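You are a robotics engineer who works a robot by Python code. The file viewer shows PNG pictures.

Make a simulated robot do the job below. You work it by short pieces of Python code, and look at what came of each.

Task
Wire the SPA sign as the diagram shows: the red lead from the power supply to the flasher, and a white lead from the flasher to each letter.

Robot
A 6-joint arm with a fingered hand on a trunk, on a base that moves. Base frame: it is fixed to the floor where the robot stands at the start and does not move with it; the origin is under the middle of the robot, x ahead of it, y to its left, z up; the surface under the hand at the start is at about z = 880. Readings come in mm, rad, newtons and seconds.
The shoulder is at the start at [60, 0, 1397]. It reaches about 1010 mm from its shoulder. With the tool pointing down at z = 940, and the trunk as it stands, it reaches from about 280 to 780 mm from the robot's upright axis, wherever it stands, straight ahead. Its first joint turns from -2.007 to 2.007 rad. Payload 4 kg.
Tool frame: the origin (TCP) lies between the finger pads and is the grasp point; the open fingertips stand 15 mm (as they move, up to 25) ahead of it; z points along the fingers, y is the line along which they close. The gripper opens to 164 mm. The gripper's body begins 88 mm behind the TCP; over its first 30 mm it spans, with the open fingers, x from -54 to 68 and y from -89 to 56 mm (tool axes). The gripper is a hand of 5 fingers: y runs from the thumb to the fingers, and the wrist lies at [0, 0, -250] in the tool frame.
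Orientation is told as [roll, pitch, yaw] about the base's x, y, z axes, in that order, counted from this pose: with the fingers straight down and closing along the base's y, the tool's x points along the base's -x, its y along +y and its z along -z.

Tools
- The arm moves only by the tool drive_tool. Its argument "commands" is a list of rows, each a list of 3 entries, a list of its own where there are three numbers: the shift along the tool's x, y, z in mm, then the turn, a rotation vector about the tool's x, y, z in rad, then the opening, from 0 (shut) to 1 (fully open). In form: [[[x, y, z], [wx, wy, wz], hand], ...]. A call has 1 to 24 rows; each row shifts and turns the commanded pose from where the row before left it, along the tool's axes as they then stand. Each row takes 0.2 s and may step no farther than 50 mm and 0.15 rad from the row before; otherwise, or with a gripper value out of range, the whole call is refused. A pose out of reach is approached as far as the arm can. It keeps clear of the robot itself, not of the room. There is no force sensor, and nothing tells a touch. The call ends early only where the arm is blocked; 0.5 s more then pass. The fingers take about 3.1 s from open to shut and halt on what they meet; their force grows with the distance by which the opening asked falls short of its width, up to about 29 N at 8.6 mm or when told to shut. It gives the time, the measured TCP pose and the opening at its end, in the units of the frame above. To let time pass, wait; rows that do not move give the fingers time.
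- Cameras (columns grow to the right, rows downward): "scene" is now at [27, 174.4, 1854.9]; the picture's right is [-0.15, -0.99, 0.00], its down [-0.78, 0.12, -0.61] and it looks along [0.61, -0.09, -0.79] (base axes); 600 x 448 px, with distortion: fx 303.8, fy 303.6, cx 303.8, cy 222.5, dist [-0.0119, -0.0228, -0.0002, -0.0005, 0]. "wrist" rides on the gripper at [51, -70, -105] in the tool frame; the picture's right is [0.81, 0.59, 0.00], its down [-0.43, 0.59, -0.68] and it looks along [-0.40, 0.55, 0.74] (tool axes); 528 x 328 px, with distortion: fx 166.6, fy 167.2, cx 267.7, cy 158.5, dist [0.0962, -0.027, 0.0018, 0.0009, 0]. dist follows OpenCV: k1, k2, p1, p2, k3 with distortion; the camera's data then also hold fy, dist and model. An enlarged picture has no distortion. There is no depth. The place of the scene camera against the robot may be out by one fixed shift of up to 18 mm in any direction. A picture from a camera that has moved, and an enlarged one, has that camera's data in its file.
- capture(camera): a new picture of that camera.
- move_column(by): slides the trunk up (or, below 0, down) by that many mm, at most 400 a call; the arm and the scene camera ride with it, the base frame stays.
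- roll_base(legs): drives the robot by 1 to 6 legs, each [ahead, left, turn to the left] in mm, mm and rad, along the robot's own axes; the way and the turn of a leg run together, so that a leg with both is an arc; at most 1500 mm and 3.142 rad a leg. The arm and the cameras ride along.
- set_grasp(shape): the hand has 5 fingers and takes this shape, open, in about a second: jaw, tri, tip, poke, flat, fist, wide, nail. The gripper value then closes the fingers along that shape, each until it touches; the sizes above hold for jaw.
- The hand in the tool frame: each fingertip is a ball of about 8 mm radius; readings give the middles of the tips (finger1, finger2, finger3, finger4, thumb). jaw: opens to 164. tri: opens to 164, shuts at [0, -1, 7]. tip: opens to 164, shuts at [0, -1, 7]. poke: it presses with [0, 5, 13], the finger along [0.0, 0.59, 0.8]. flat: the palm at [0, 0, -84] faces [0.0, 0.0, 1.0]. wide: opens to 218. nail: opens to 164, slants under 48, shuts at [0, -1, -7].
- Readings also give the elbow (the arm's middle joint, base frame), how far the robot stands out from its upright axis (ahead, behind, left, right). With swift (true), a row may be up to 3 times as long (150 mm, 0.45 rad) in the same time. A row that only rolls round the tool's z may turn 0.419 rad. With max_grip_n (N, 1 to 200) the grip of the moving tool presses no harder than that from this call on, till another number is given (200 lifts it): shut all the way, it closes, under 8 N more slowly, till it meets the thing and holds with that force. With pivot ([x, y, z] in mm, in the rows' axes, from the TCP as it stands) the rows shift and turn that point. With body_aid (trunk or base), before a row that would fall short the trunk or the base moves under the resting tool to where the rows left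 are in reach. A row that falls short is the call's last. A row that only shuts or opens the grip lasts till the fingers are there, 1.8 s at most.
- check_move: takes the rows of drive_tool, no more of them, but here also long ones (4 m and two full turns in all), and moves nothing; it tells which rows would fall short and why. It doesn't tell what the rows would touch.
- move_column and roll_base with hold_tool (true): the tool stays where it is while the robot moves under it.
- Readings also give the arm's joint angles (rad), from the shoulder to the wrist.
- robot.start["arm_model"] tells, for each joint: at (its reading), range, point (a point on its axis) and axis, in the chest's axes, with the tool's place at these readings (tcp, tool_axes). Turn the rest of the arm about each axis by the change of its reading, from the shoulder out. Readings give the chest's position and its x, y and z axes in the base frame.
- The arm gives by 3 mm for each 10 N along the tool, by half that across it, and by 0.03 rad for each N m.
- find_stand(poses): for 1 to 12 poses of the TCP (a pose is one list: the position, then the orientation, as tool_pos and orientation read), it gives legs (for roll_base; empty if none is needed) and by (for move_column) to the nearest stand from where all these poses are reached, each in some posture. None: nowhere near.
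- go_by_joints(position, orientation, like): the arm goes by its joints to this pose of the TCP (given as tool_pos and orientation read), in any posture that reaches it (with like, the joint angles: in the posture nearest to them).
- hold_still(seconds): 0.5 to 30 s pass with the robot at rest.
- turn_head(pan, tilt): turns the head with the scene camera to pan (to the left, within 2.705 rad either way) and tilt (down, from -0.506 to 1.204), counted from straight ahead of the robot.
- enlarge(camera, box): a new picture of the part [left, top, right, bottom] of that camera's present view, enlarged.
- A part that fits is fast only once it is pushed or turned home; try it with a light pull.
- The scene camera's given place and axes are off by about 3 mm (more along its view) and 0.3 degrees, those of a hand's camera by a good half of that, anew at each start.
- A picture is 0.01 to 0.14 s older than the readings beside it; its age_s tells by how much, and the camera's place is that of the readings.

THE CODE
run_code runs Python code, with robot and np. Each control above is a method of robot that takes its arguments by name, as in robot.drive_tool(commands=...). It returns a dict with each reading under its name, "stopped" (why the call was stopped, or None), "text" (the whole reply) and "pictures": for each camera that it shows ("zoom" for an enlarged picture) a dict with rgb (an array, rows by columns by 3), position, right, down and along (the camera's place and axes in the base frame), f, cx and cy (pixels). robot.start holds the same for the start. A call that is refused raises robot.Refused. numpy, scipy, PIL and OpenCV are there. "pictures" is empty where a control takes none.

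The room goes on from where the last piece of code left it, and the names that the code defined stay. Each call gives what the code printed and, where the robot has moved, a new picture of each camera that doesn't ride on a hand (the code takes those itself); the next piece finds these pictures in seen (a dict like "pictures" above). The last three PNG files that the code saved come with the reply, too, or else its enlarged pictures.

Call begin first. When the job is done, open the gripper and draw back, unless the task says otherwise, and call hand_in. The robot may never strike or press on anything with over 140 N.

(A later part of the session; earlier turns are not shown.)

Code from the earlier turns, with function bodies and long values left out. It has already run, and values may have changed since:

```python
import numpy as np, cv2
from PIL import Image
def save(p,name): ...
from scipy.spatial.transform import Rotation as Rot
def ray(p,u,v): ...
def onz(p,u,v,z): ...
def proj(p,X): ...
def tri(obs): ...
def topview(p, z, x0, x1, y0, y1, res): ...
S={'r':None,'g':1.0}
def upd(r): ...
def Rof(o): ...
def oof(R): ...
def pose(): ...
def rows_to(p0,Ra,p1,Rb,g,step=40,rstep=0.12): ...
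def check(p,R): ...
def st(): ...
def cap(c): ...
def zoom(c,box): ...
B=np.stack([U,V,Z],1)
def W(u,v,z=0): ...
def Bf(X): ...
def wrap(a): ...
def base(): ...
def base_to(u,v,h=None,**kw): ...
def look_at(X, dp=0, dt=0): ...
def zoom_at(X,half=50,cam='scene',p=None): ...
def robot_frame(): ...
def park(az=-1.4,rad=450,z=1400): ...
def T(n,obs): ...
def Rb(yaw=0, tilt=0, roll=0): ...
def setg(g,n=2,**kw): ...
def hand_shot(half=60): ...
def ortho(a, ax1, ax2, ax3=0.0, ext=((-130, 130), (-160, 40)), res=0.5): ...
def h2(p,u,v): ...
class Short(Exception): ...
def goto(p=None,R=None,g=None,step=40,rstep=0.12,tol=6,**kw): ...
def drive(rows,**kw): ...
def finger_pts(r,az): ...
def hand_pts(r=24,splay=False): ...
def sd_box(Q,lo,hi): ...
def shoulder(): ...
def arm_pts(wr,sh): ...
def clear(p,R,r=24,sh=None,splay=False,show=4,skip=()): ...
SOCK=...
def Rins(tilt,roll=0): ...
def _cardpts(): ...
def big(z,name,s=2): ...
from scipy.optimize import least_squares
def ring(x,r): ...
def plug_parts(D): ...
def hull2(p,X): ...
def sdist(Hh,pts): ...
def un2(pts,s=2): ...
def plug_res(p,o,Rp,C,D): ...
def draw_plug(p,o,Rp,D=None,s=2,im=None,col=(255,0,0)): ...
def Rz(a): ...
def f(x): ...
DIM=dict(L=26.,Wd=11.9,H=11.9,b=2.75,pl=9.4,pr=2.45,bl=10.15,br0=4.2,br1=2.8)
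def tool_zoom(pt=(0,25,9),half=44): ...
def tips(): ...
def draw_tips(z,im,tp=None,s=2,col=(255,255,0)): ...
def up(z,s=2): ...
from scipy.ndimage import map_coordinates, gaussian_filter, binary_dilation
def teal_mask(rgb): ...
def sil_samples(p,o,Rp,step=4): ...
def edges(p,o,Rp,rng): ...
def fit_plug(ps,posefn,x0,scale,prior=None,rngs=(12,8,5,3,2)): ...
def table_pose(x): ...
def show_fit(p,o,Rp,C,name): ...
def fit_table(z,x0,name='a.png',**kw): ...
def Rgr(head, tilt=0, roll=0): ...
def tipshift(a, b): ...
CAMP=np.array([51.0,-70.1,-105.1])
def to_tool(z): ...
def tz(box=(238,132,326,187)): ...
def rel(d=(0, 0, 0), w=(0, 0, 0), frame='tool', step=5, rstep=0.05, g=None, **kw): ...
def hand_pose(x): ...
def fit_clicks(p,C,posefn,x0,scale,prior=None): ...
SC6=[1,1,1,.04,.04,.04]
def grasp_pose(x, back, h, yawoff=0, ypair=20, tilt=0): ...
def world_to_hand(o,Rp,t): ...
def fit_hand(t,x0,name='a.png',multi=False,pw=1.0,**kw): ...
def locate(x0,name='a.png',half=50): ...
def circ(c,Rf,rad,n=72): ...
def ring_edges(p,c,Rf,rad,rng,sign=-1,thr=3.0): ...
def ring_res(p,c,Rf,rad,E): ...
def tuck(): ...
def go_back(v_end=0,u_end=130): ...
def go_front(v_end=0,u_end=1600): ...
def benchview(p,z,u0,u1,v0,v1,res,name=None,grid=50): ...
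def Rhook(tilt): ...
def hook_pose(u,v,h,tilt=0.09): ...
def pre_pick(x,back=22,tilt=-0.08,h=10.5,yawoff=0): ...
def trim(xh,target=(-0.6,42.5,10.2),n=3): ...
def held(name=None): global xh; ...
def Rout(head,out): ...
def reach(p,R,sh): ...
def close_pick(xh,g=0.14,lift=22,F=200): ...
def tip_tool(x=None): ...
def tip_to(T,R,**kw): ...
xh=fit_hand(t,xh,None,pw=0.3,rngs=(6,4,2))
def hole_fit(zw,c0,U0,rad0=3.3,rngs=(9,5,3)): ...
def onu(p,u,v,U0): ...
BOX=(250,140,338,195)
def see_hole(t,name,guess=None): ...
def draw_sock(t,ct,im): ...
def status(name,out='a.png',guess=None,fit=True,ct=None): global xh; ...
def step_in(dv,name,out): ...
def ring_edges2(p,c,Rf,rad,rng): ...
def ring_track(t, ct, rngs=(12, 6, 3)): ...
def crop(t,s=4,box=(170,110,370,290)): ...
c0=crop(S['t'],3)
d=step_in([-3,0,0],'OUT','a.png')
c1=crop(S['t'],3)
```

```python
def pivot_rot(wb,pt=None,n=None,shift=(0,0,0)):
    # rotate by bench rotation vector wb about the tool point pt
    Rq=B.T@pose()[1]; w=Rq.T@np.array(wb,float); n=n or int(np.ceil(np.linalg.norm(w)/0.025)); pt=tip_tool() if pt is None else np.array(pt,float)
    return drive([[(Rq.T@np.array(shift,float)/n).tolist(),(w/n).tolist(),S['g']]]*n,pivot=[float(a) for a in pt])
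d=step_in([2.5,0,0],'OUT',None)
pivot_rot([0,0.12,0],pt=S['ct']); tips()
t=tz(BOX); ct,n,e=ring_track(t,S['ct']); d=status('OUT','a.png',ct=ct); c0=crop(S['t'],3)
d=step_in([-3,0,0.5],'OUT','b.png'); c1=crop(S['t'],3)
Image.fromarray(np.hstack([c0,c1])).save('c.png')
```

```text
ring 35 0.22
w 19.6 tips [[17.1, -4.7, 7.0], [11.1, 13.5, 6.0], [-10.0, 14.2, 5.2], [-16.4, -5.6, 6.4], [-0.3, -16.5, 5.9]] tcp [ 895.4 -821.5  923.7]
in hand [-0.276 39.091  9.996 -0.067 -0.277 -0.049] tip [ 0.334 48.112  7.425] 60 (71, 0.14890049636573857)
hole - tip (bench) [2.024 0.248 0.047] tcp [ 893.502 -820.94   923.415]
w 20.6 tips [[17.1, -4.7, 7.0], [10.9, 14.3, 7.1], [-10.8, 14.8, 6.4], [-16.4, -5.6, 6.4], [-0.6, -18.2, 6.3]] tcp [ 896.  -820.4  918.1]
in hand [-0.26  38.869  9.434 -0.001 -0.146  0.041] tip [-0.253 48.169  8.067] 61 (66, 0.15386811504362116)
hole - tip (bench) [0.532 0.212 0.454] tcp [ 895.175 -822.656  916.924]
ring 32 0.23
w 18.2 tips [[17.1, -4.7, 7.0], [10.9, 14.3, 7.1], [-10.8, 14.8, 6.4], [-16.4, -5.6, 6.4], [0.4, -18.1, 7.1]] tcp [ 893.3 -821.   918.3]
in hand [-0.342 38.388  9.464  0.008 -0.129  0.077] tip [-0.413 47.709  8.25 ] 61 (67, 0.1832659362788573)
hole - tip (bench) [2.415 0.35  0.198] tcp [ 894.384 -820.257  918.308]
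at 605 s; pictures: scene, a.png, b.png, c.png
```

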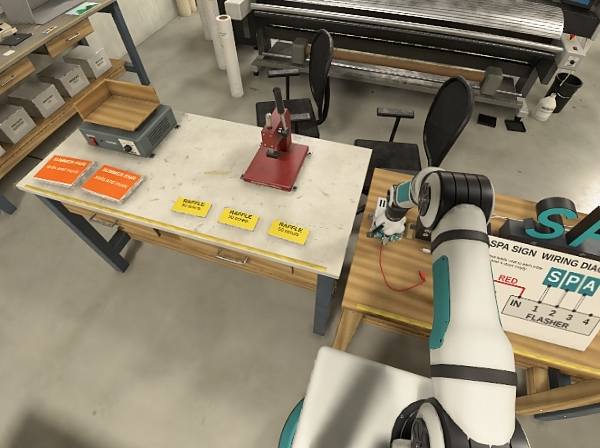

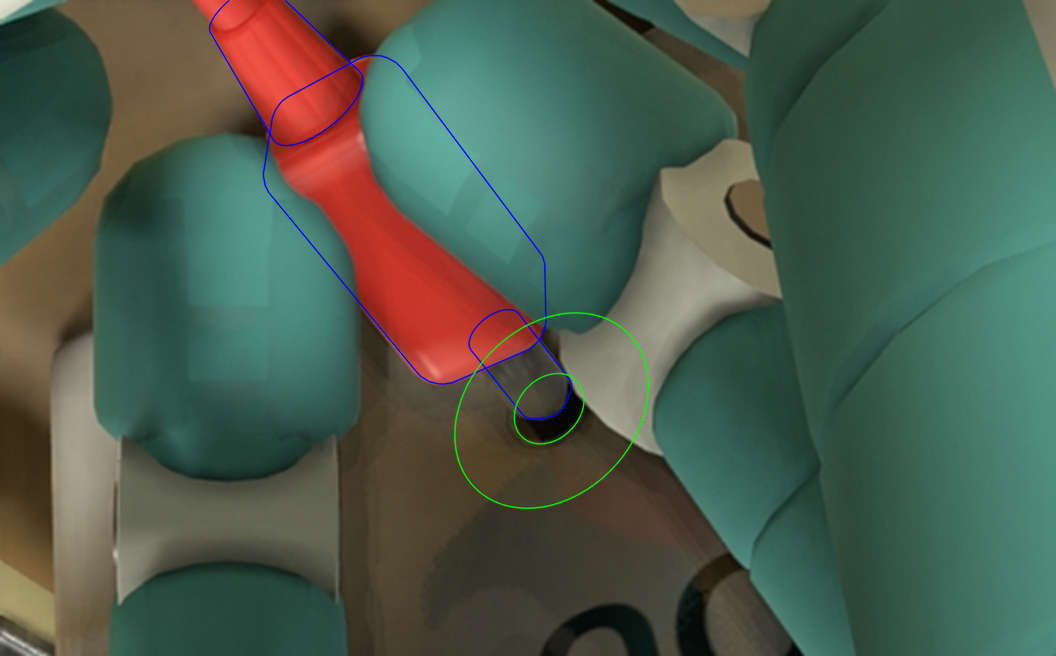

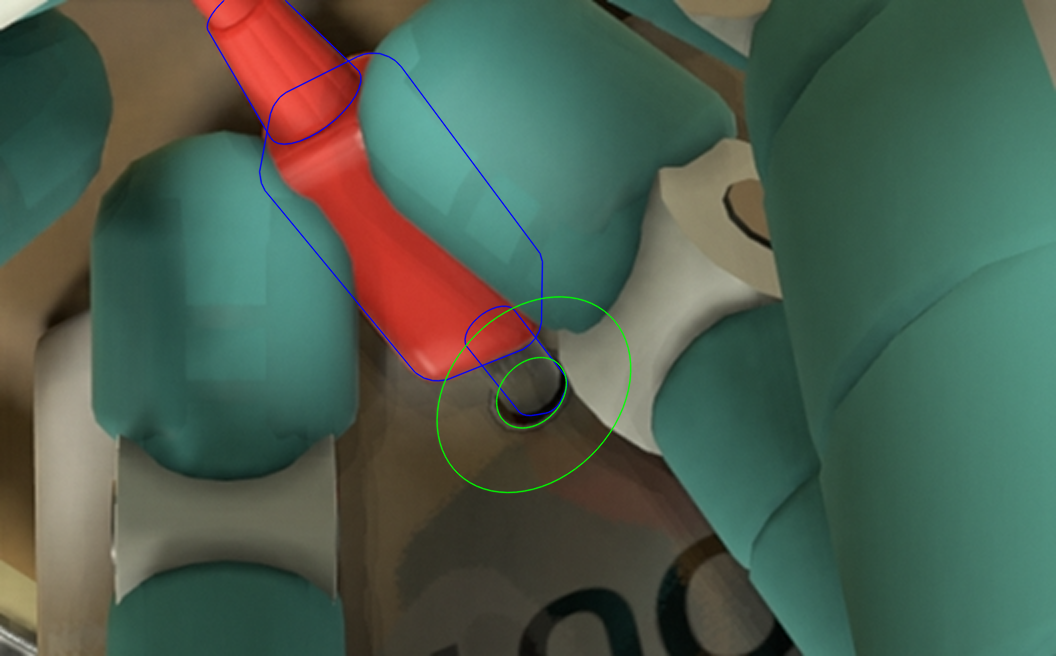

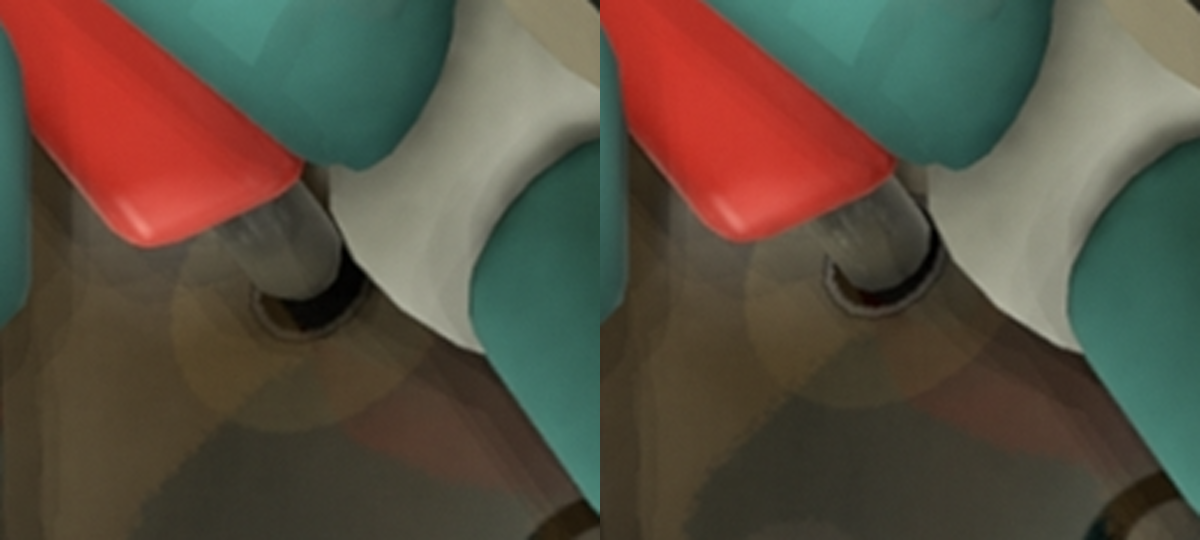

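```python
KS=0.981
DIM={k:v*KS for k,v in dict(L=26.,Wd=11.9,H=11.9,b=2.75,pl=9.4,pr=2.45,bl=10.15,br0=4.2,br1=2.8).items()}
def rescale(p): return CAMP+(np.array(p,float)-CAMP)*KS
xh[:3]=rescale(xh[:3]); PINCH=np.array([0.6,18.,10.5])
print(rescale([-0.6,40.5,10.8]),rescale([-0.6,43.3,10.2]))
def ring_edges2(p,c,Rf,rad,rng):
    rgb=np.asarray(p['rgb']).astype(np.float32); lab=gaussian_filter(cv2.cvtColor(rgb/255,cv2.COLOR_RGB2Lab),(1.2,1.2,0)); Lm=lab[...,0]+1.5*lab[...,2]
    tm=teal_mask(rgb); Hh,Ww=tm.shape
    P=proj(p,circ(c,Rf,rad)); cc=proj(p,c)[0]; t=np.roll(P,-1,0)-np.roll(P,1,0); n=np.stack([t[:,1],-t[:,0]],1); n/=np.linalg.norm(n,axis=1)[:,None]; n*=np.sign(((P-cc)*n).sum(1))[:,None]
    ts=np.arange(-rng,rng+.01,0.25); out=[]; occ=[hull2(p,hand_pose(xh)[0]+X@hand_pose(xh)[1].T) for k,X in plug_parts(DIM).items() if k!='boot']
    for a,b in zip(P,n):
        Q=a+ts[:,None]*b
        if Q.min()<2 or Q[:,0].max()>Ww-3 or Q[:,1].max()>Hh-3: continue
        if min(sdist(o,a[None])[0] for o in occ)<rng+1: continue
        if b@np.array([0.75,-0.66])>0.35: continue
        prof=map_coordinates(Lm,[Q[:,1],Q[:,0]],order=1); g=-np.gradient(prof)*4
        g[tm[np.round(Q[:,1]).astype(int),np.round(Q[:,0]).astype(int)]]=0; i=g.argmax()
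        if g[i]>0.8 and 0<i<len(ts)-1 and g[i-1]>0 and g[i+1]>0: out.append(Q[i])
    return np.array(out).reshape(-1,2)
d=step_in([4,0,0],'OUT',None)
d=step_in([0,d[1],d[2]],'OUT','a.png')
d=step_in([d[0]-2.5,0,0],'OUT','b.png'); c0=crop(S['t'],3)
Image.fromarray(c0).save('c.png')
```

```text
[ 0.38  38.399  8.598] [ 0.38  41.145  8.009]
ring 35 0.21
w 19.6 tips [[17.1, -4.7, 7.0], [9.6, 15.3, 6.5], [-10.8, 14.8, 6.4], [-16.4, -5.6, 6.4], [0.4, -18.1, 7.1]] tcp [ 896.  -819.2  917.4]
in hand [ 0.311 37.028  7.658  0.016 -0.112  0.075] tip [ 0.166 46.191  6.627] 61 (65, 0.21391364119668257)
hole - tip (bench) [-1.074  1.1   -1.236] tcp [ 895.129 -822.192  917.663]
ring 36 0.26
w 19.7 tips [[17.1, -4.7, 7.0], [10.9, 15.4, 7.2], [-10.8, 14.8, 6.4], [-16.4, -5.6, 6.4], [0.4, -18.1, 7.1]] tcp [ 896.8 -819.4  916.8]
in hand [ 0.473 37.627  7.601 -0.016 -0.172 -0.034] tip [ 0.616 46.711  6.02 ] 65 (71, 0.08411060303436979)
hole - tip (bench) [-0.771  0.229 -0.663] tcp [ 894.396 -819.677  917.595]
ring 33 0.23
w 19.2 tips [[17.1, -4.7, 7.0], [11.3, 14.9, 5.5], [-10.5, 14.8, 6.7], [-16.4, -5.6, 6.4], [0.4, -18.1, 7.1]] tcp [ 894.4 -819.8  917.8]
in hand [ 0.647 37.663  7.771 -0.06  -0.262 -0.028] tip [ 1.178 46.553  5.381] 61 (70, 0.14397039924420474)
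hole - tip (bench) [ 1.32   0.3   -1.273] tcp [ 893.397 -819.092  917.174]
at 608 s; pictures: scene, a.png, b.png, c.png
```

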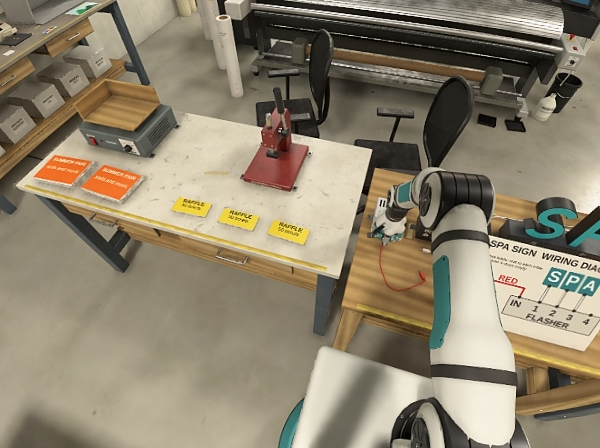

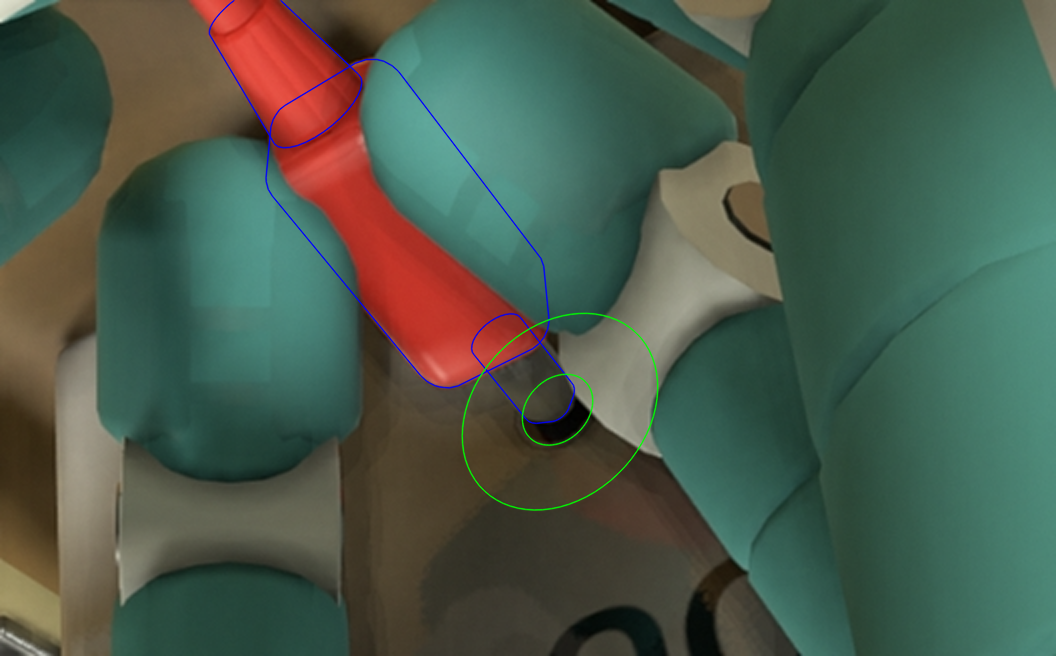

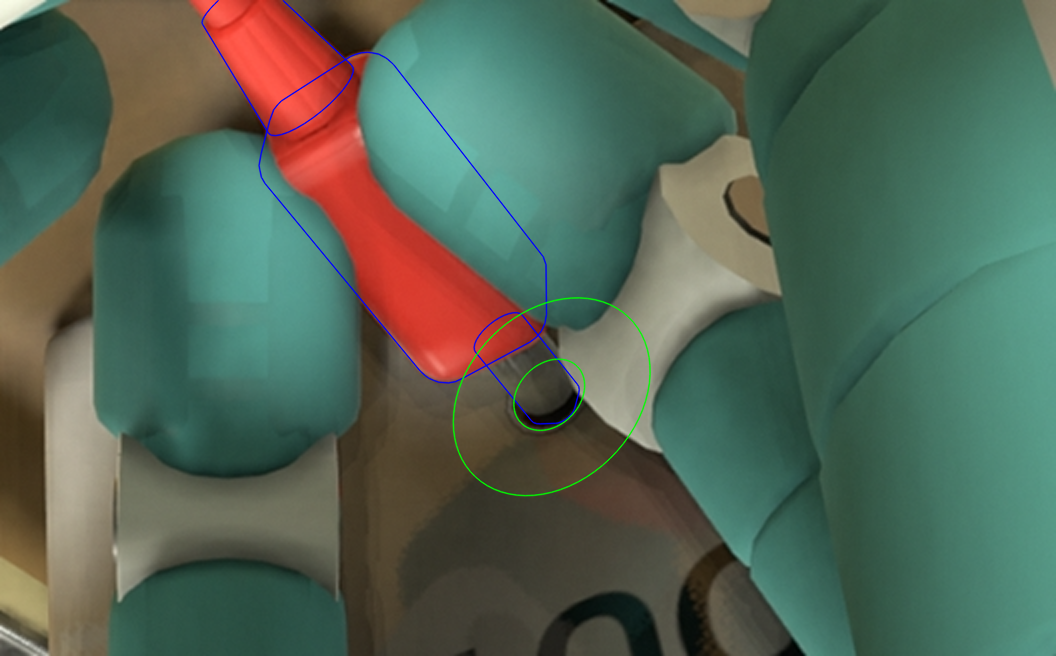

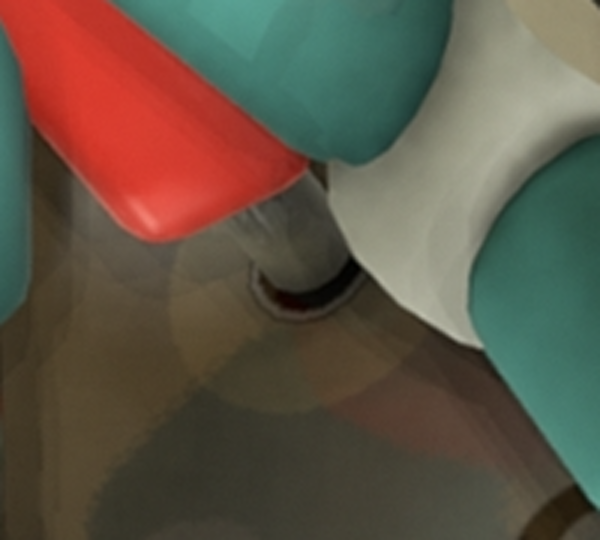

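```python
BOX=(242,132,340,193)
def fit_body(t,x0,rngs=(5,3,2),verbose=True):
    x=np.array(x0,float); x00=x.copy()
    for rng in rngs:
        C=edges(t,*hand_pose(x),rng); C.pop('pin',None)
        def f(y):
            o,Rp=hand_pose(y); a=Rp[:,0]; c=o-(o[1]-PINCH[1])/a[1]*a
            return np.r_[plug_res(t,o,Rp,C,DIM),(c[0]-PINCH[0])/0.7,(c[2]-PINCH[2])/0.7,y[5]/0.1]
        s=least_squares(f,x,x_scale=SC6,loss='cauchy',f_scale=0.7,max_nfev=30); x=s.x
    if verbose: print('body',x,'tip',tip_tool(x),{k:len(v) for k,v in C.items()},round(float(np.median(np.abs(s.fun))),2))
    S['C']=C; return x
def look(name,out=None,dv=(0,0,0)):
    global xh
    t=tz(BOX); ct=S['ct']-(t['tool'][1].T@B)@np.array(dv,float)
    xh=fit_body(t,xh); ct,n,e=ring_track(t,ct); Rq=B.T@t['tool'][1]
    d=Rq@(ct-tip_tool()); a=Rq@hand_pose(xh)[1][:,0]
    print('  ring',n,round(e,2),'hole-tip',d.round(2),'plug up',round(float(a[2]),3),'side',round(float(a[1]),3),'tcp',Bf(t['tool'][0]).round(1))
    S['t']=t;S['ct']=ct
    if out: Image.fromarray(draw_sock(t,ct,draw_plug(t,*hand_pose(xh),col=(0,0,255)))).save(out)
    return d
def step(dv,name,out=None,st_=2):
    rel(dv,frame='bench',step=st_); return look(name,out,dv)
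def strip(ts,name,s=2,box=(130,60,400,300),gain=1.0):
    ims=[np.clip(crop(t,s,box).astype(float)*gain,0,255).astype(np.uint8) for t in ts]
    rows=[np.hstack(ims[i:i+3]+[np.zeros_like(ims[0])]*(3-len(ims[i:i+3]))) for i in range(0,len(ims),3)]
    Image.fromarray(np.vstack(rows)).save(name)
look('OUT'); ts=[S['t']]
for i in range(3):
    step([0,0,2],'OUT','a.png' if i==2 else None); ts.append(S['t'])
strip(ts,'b.png',gain=1.5)
```

```text
body [ 0.959 36.784  7.506 -0.021 -0.156 -0.023] tip [ 1.154 45.892  6.075] {'body': 21, 'boot': 27} 0.05
  ring 33 0.23 hole-tip [ 0.8   0.3  -0.51] plug up 0.268 side -0.016 tcp [ 893.4 -819.1  917.2]
body [ 1.19  36.578  8.288 -0.025 -0.121  0.007] tip [ 1.416 45.729  7.171] {'body': 20, 'boot': 26} 0.09
  ring 32 0.23 hole-tip [-0.23  0.81 -1.4 ] plug up 0.235 side -0.021 tcp [ 893.8 -819.7  917.5]
body [ 1.116 36.142  9.479 -0.031 -0.053 -0.015] tip [ 1.405 45.346  8.987] {'body': 21, 'boot': 25} 0.1
  ring 28 0.26 hole-tip [-0.34  0.86 -1.55] plug up 0.17 side -0.028 tcp [ 893.1 -819.4  920.1]
body [ 0.813 35.704 10.711 -0.016  0.017 -0.002] tip [ 0.958 44.923 10.87 ] {'body': 22, 'boot': 24} 0.05
  ring 27 0.23 hole-tip [-0.39  0.95 -1.63] plug up 0.098 side -0.011 tcp [ 892.1 -819.3  922. ]
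at 610 s; pictures: scene, a.png, b.png
```

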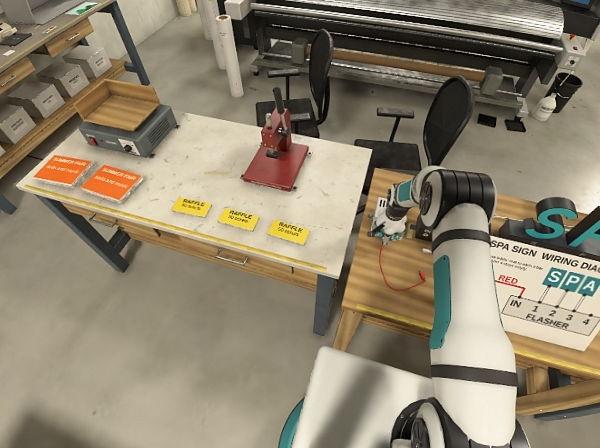

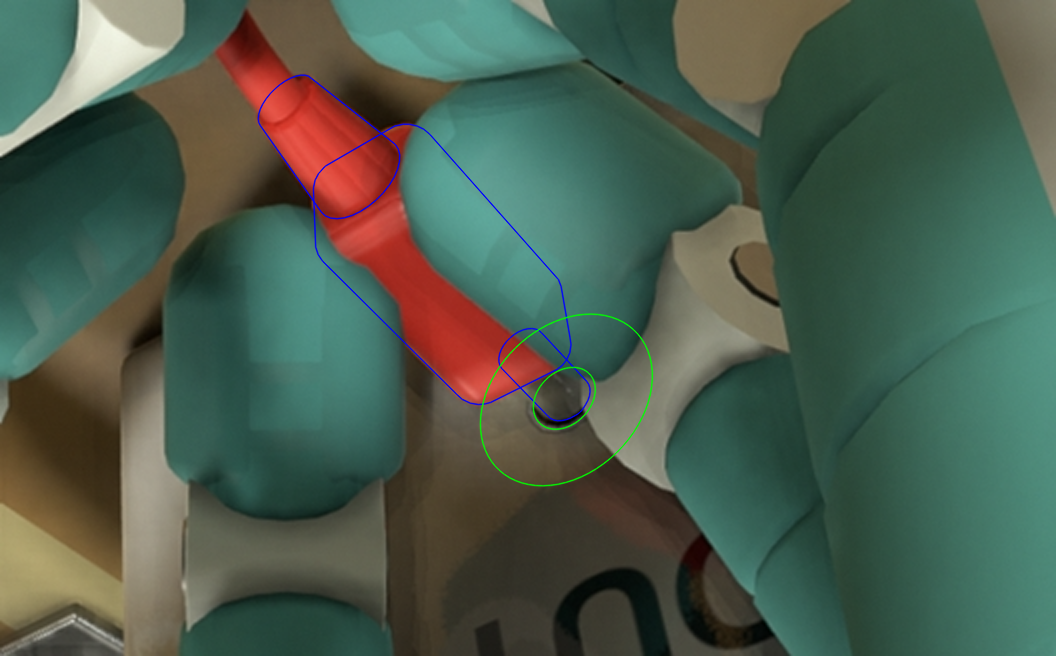

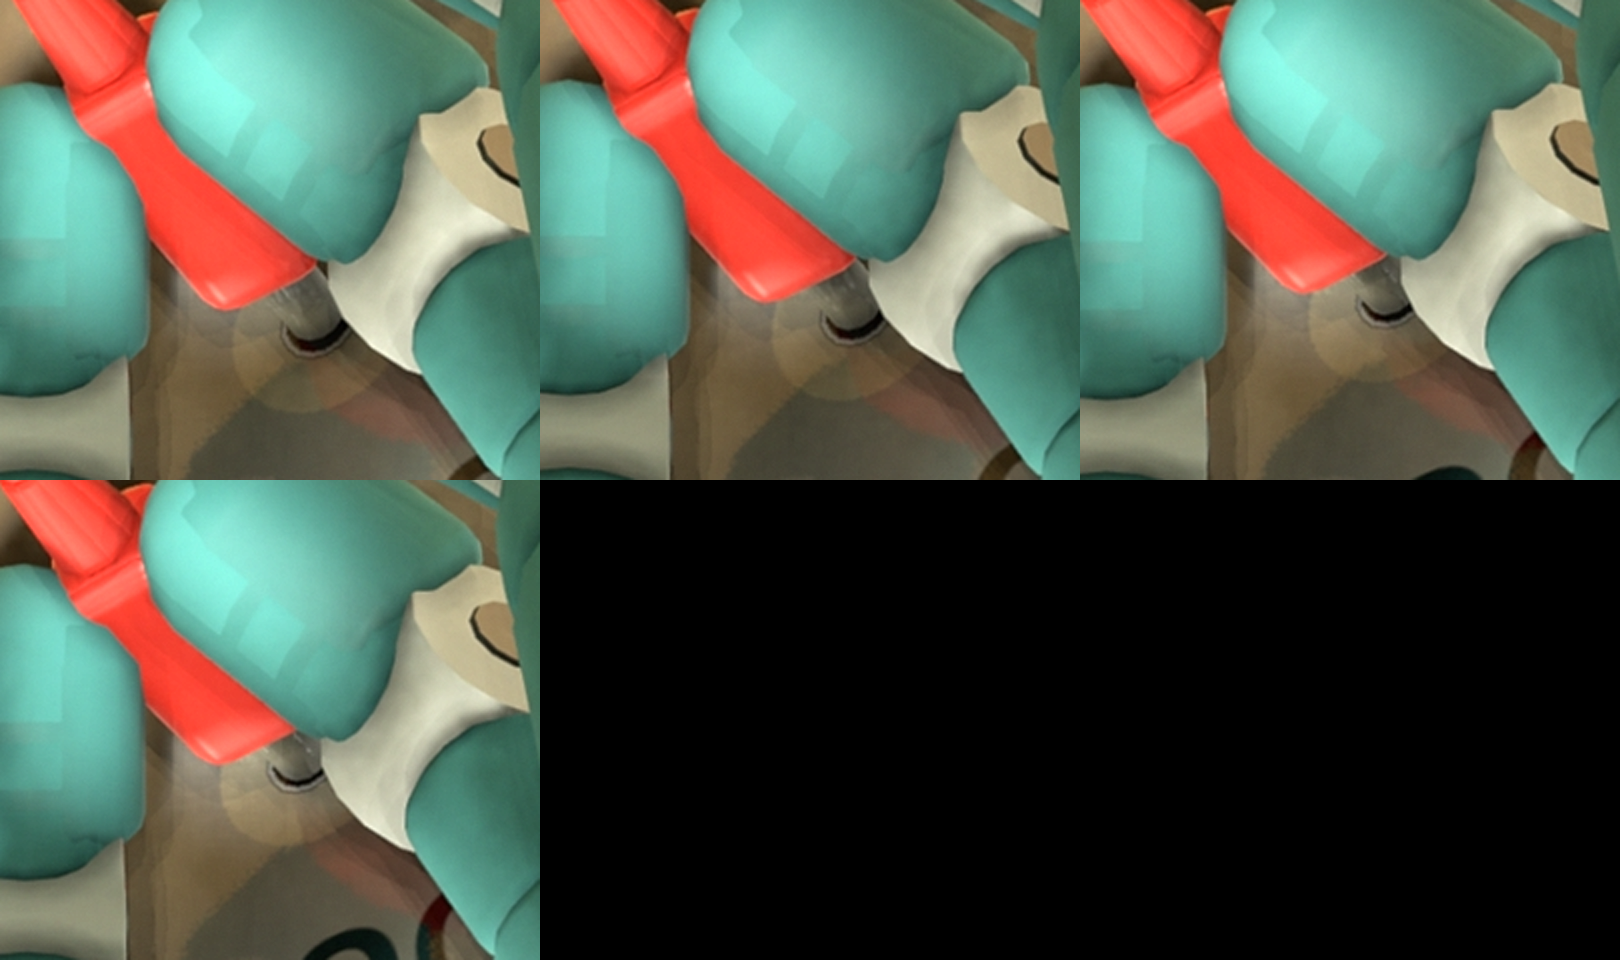

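```python
def depth():
    # with the pin in the hole: put the socket centre on the plug's axis, as seen along the ring's ray
    t=S['t']; o,Rp=hand_pose(xh); a=Rp[:,0]; w=S['ct']-CAMP; w/=np.linalg.norm(w)
    s=np.linalg.lstsq(np.stack([a,-w],1),CAMP-o,rcond=None)[0]; c=CAMP+s[1]*w
    S['ct']=c; print('  GAP face-to-socket',round(float(s[0]),2),'miss',round(float(np.linalg.norm(o+s[0]*a-c)),2)); return s[0]
depth(); ts=[]
step([0,0,2.2],'OUT'); depth(); ts.append(S['t'])
for i in range(2):
    step([-2.5,0,0],'OUT','a.png'); depth(); ts.append(S['t']); tips()
strip(ts,'b.png',gain=1.5)
```

```text
GAP face-to-socket 7.69 miss 0.17
body [ 1.134 35.213 12.044 -0.023  0.088 -0.002] tip [ 1.348 44.396 12.856] {'body': 22, 'boot': 22} 0.04
  ring 24 0.18 hole-tip [ 1.55 -0.04 -0.24] plug up 0.024 side -0.018 tcp [ 894.7 -818.7  924.6]
  GAP face-to-socket 7.51 miss 0.15
body [ 0.929 35.1   11.84  -0.016  0.079 -0.025] tip [ 1.075 44.292 12.563] {'body': 22, 'boot': 21} 0.01
  ring 24 0.2 hole-tip [ 1.77  0.16 -0.38] plug up 0.032 side -0.011 tcp [ 891.6 -818.5  923.8]
  GAP face-to-socket 7.08 miss 0.01
w 18.9 tips [[17.1, -4.7, 7.0], [10.8, 13.7, 5.4], [-11.0, 14.5, 6.1], [-16.4, -5.6, 6.4], [0.2, -18.9, 6.6]] tcp [ 892.5 -819.6  923.8]
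body [ 1.121 34.89  11.724 -0.024  0.069 -0.015] tip [ 1.341 44.087 12.364] {'body': 22, 'boot': 22} 0.02
  ring 23 0.16 hole-tip [ 3.04  0.07 -0.25] plug up 0.041 side -0.021 tcp [ 891.1 -819.8  924. ]
  GAP face-to-socket 6.06 miss 0.04
w 18.9 tips [[17.1, -4.7, 7.0], [10.8, 13.7, 5.4], [-11.0, 14.5, 6.1], [-16.4, -5.6, 6.4], [0.2, -18.9, 6.6]] tcp [ 891.6 -818.5  924.1]
at 612 s; pictures: scene, a.png, b.png
```

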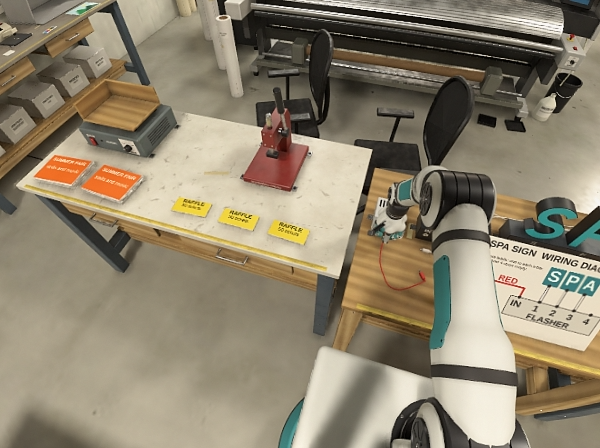

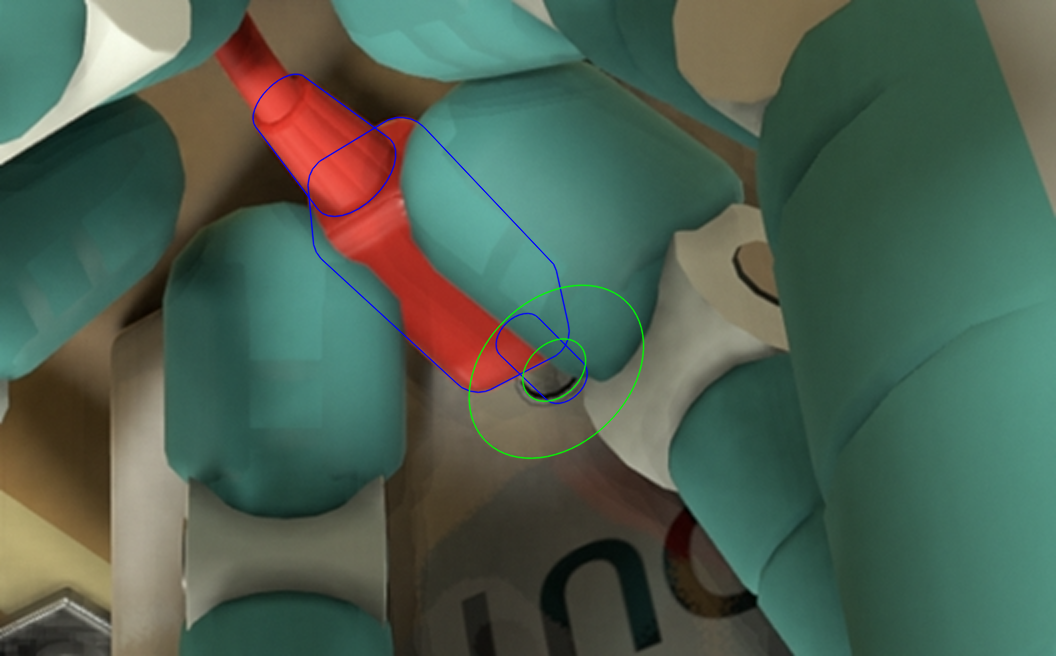

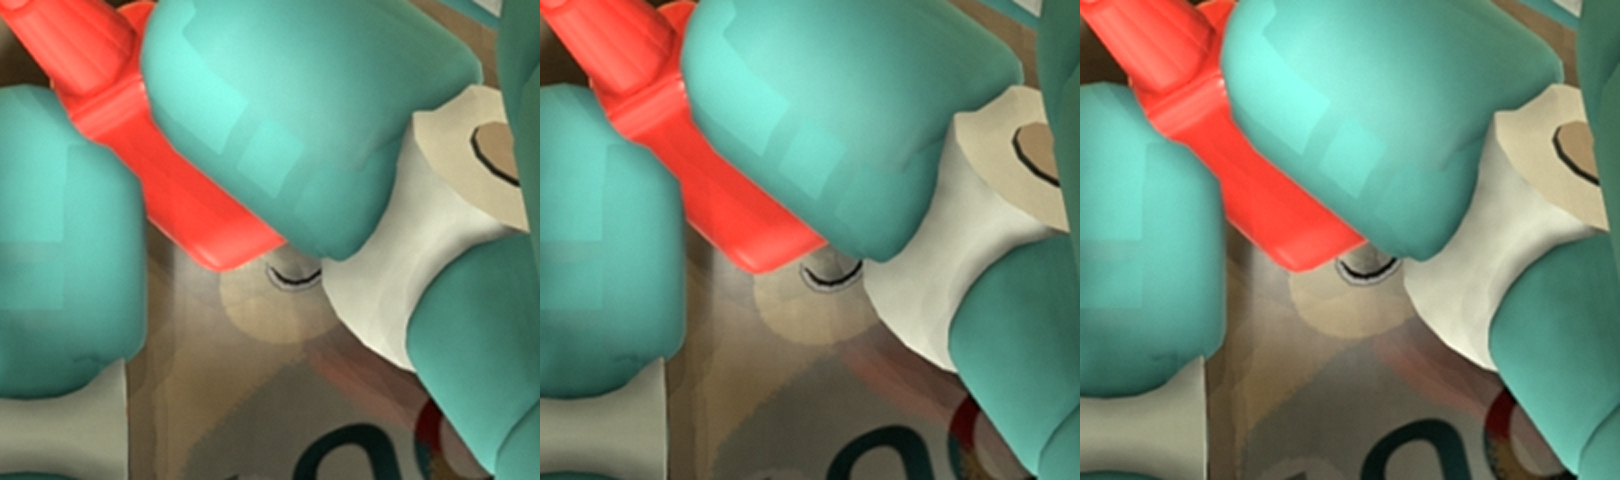

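```python
ts=[]
for i in range(3):
    step([-2,0,0],'OUT','a.png'); g=depth(); ts.append(S['t']); tips(); print(S['r']['orientation'])
strip(ts,'b.png',gain=1.5)
big(zoom_at(W(870,-820,930),50),'c.png')
```

```text
body [ 1.296 34.262 11.726 -0.018  0.071 -0.005] tip [ 1.461 43.459 12.376] {'body': 21, 'boot': 22} 0.06
  ring 23 0.06 hole-tip [ 3.63  0.04 -0.07] plug up 0.04 side -0.015 tcp [ 889.7 -819.   923.7]
  GAP face-to-socket 5.67 miss 0.02
w 18.1 tips [[17.1, -4.7, 7.0], [11.4, 12.6, 6.3], [-10.9, 13.4, 6.0], [-16.4, -5.6, 6.4], [0.2, -18.9, 6.6]] tcp [ 890.2 -819.2  923. ]
[0.114, -0.001, 1.865]
body [ 1.399 33.983 11.762 -0.016  0.072 -0.008] tip [ 1.544 43.179 12.424] {'body': 21, 'boot': 23} 0.03
  ring 23 0.01 hole-tip [ 3.61  0.02 -0.05] plug up 0.039 side -0.013 tcp [ 889.3 -819.   923.8]
  GAP face-to-socket 5.7 miss 0.01
w 19.1 tips [[17.1, -4.7, 7.0], [11.4, 12.6, 6.3], [-10.9, 13.4, 6.0], [-16.4, -5.6, 6.4], [-0.2, -18.9, 6.6]] tcp [ 889.8 -819.1  923. ]
[0.112, -0.001, 1.867]
body [ 1.368 33.315 11.752 -0.017  0.076  0.013] tip [ 1.528 42.508 12.455] {'body': 23, 'boot': 23} 0.03
  ring 23 0.27 hole-tip [ 3.78  0.02 -0.04] plug up 0.04 side -0.016 tcp [ 888.  -818.9  923.8]
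  GAP face-to-socket 5.55 miss 0.01
w 18.5 tips [[17.1, -4.7, 7.0], [11.2, 12.1, 5.8], [-10.9, 13.4, 6.0], [-16.4, -5.6, 6.4], [-0.2, -18.9, 6.6]] tcp [ 889.  -817.6  924.4]
[0.116, -0.002, 1.866]
at 614 s; pictures: scene, a.png, b.png, c.png
```

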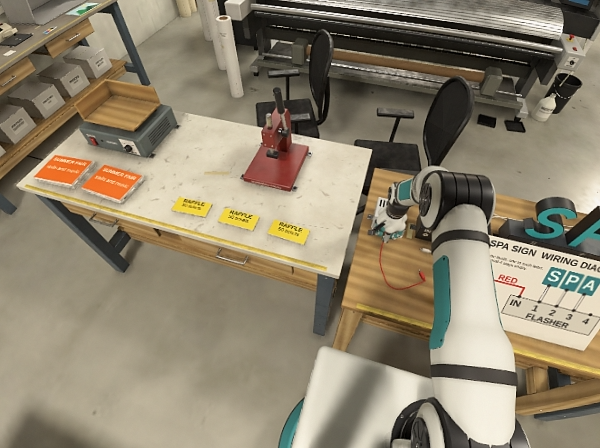

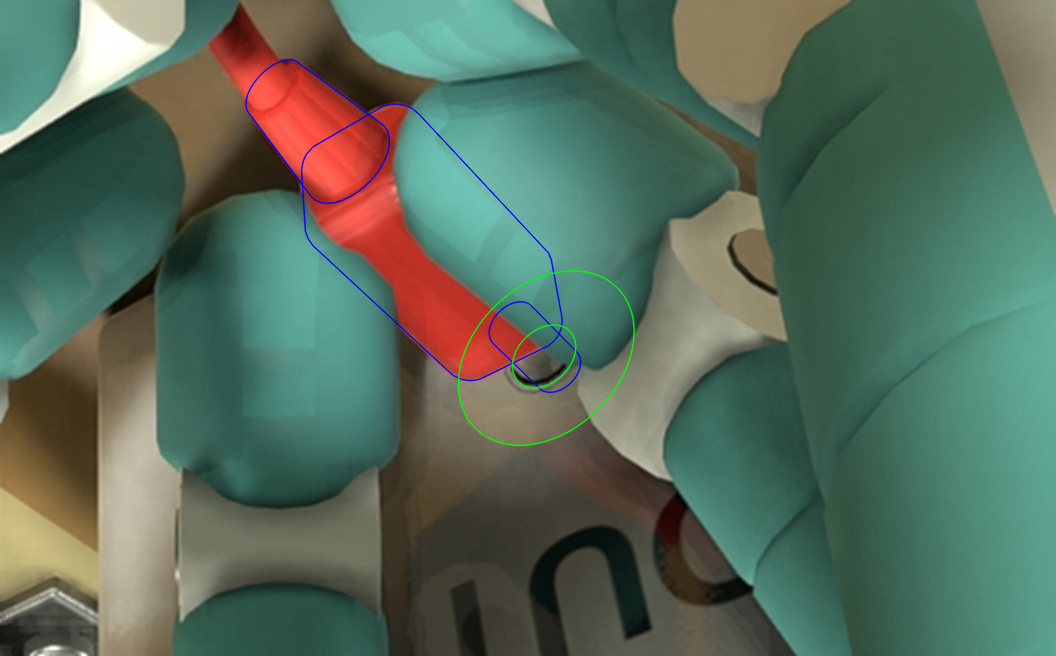

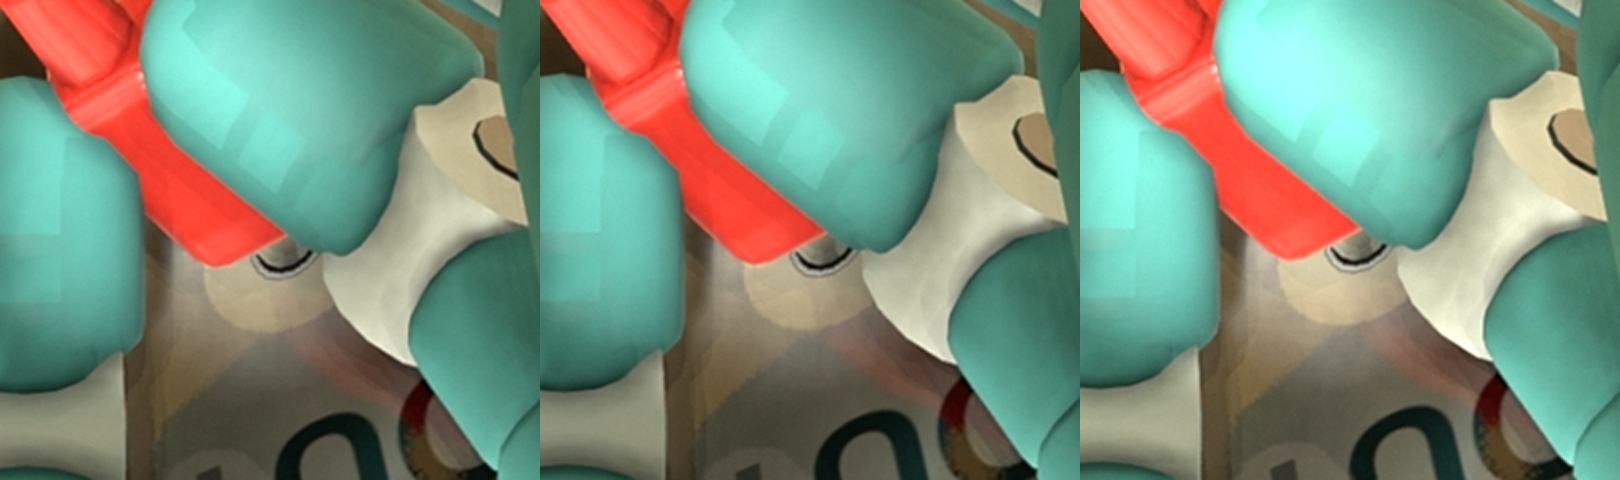

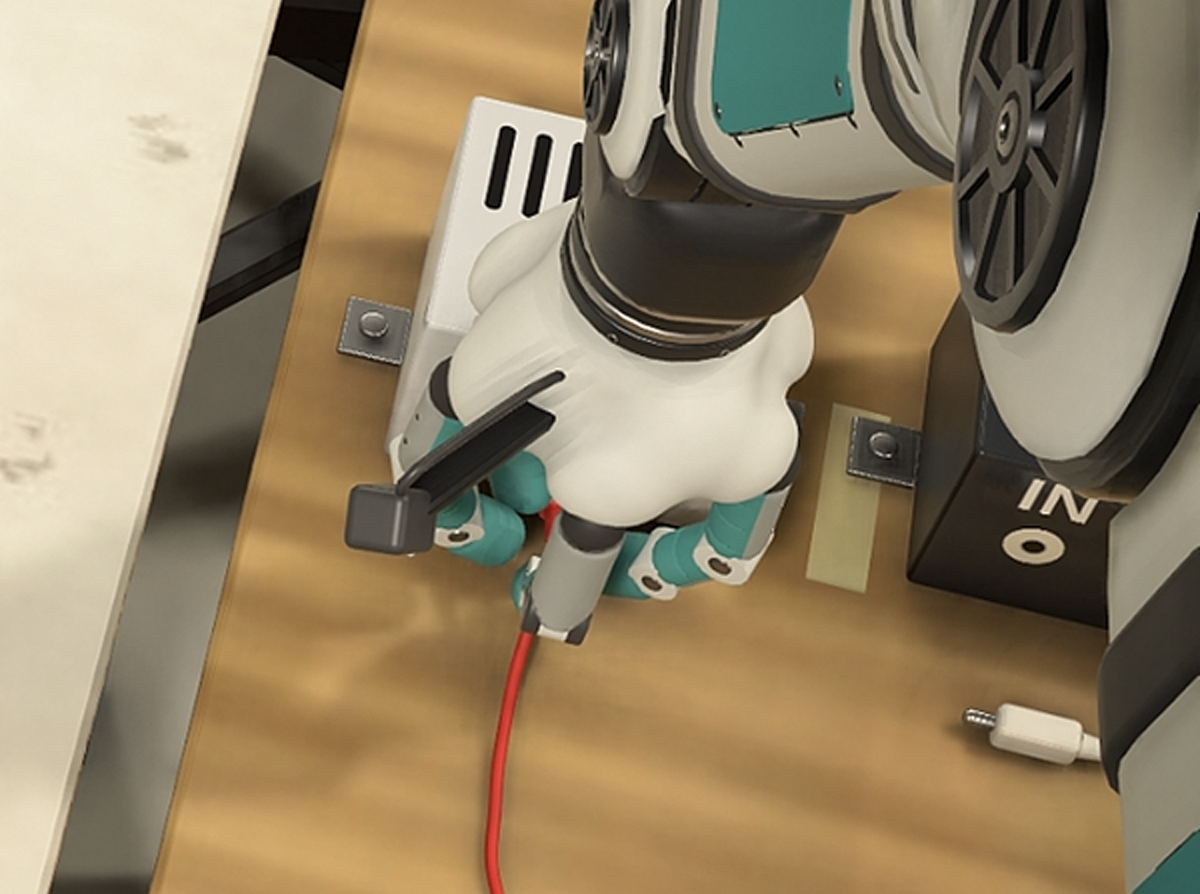

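```python
ts=[]
for i in range(2):
    rel([3,0,0],frame='bench',step=2); look('OUT',None,[0.8,0,0]); depth(); ts.append(S['t']); tips()
def lean(a,name,out=None):
    pt=np.array([PINCH[0],PINCH[1],PINCH[2]]); Rq=B.T@pose()[1]; w=Rq.T@np.array([0,a,0.])
    pivot_rot([0,a,0],pt=pt); Rm=Rot.from_rotvec(-w).as_matrix(); S['ct']=pt+Rm@(S['ct']-pt)
    o,Rp=hand_pose(xh); xh[:3]=pt+Rot.from_rotvec(-w*0.7).as_matrix()@(o-pt); xh[4]+=a*0.7
    look(name,out); return depth()
for i in range(2):
    lean(0.07,'OUT','a.png'); ts.append(S['t']); tips()
strip(ts,'b.png',gain=1.5)
```

```text
body [ 1.171 33.904 11.669 -0.021  0.071  0.007] tip [ 1.364 43.101 12.319] {'body': 21, 'boot': 23} 0.04
  ring 23 0.22 hole-tip [ 3.53  0.24 -0.34] plug up 0.043 side -0.016 tcp [ 889.3 -819.   923.4]
  GAP face-to-socket 5.44 miss 0.08
w 20.1 tips [[17.1, -4.7, 7.0], [10.8, 13.2, 6.7], [-10.9, 13.4, 6.0], [-16.4, -5.6, 6.4], [0.0, -17.7, 6.3]] tcp [ 889.3 -818.4  923.8]
body [ 1.17  35.086 11.709 -0.023  0.071 -0.003] tip [ 1.38  44.282 12.361] {'body': 23, 'boot': 22} 0.05
  ring 23 0.23 hole-tip [ 3.61  0.09 -0.2 ] plug up 0.04 side -0.018 tcp [ 890.1 -819.2  923.9]
  GAP face-to-socket 5.54 miss 0.0
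w 19.0 tips [[17.1, -4.7, 7.0], [10.6, 13.9, 6.4], [-11.5, 15.0, 5.5], [-16.4, -5.6, 6.4], [0.6, -16.7, 5.8]] tcp [ 890.4 -819.5  924.1]
body [ 1.193 35.273 12.495 -0.011  0.104 -0.017] tip [ 1.297 44.443 13.456] {'body': 24, 'boot': 21} 0.05
  ring 22 0.27 hole-tip [ 2.86  0.48 -0.92] plug up 0.073 side -0.007 tcp [ 890.4 -819.6  922.6]
  GAP face-to-socket 5.43 miss 0.1
w 19.8 tips [[17.1, -4.7, 7.0], [11.0, 15.2, 7.0], [-10.9, 14.0, 6.9], [-16.4, -5.6, 6.4], [0.6, -16.7, 5.8]] tcp [ 891.4 -820.6  923. ]
body [ 1.223 34.453 13.436  0.     0.167 -0.013] tip [ 1.221 43.546 14.97 ] {'body': 22, 'boot': 20} 0.06
  ring 20 0.16 hole-tip [ 4.02  0.1  -0.39] plug up 0.076 side 0.003 tcp [ 890.6 -820.   921.3]
  GAP face-to-socket 5.05 miss 0.07
w 19.0 tips [[17.1, -4.7, 7.0], [11.0, 15.2, 7.0], [-10.9, 14.0, 6.9], [-16.4, -5.6, 6.4], [0.6, -16.7, 5.8]] tcp [ 892.9 -819.1  921.8]
at 618 s; pictures: scene, a.png, b.png
```

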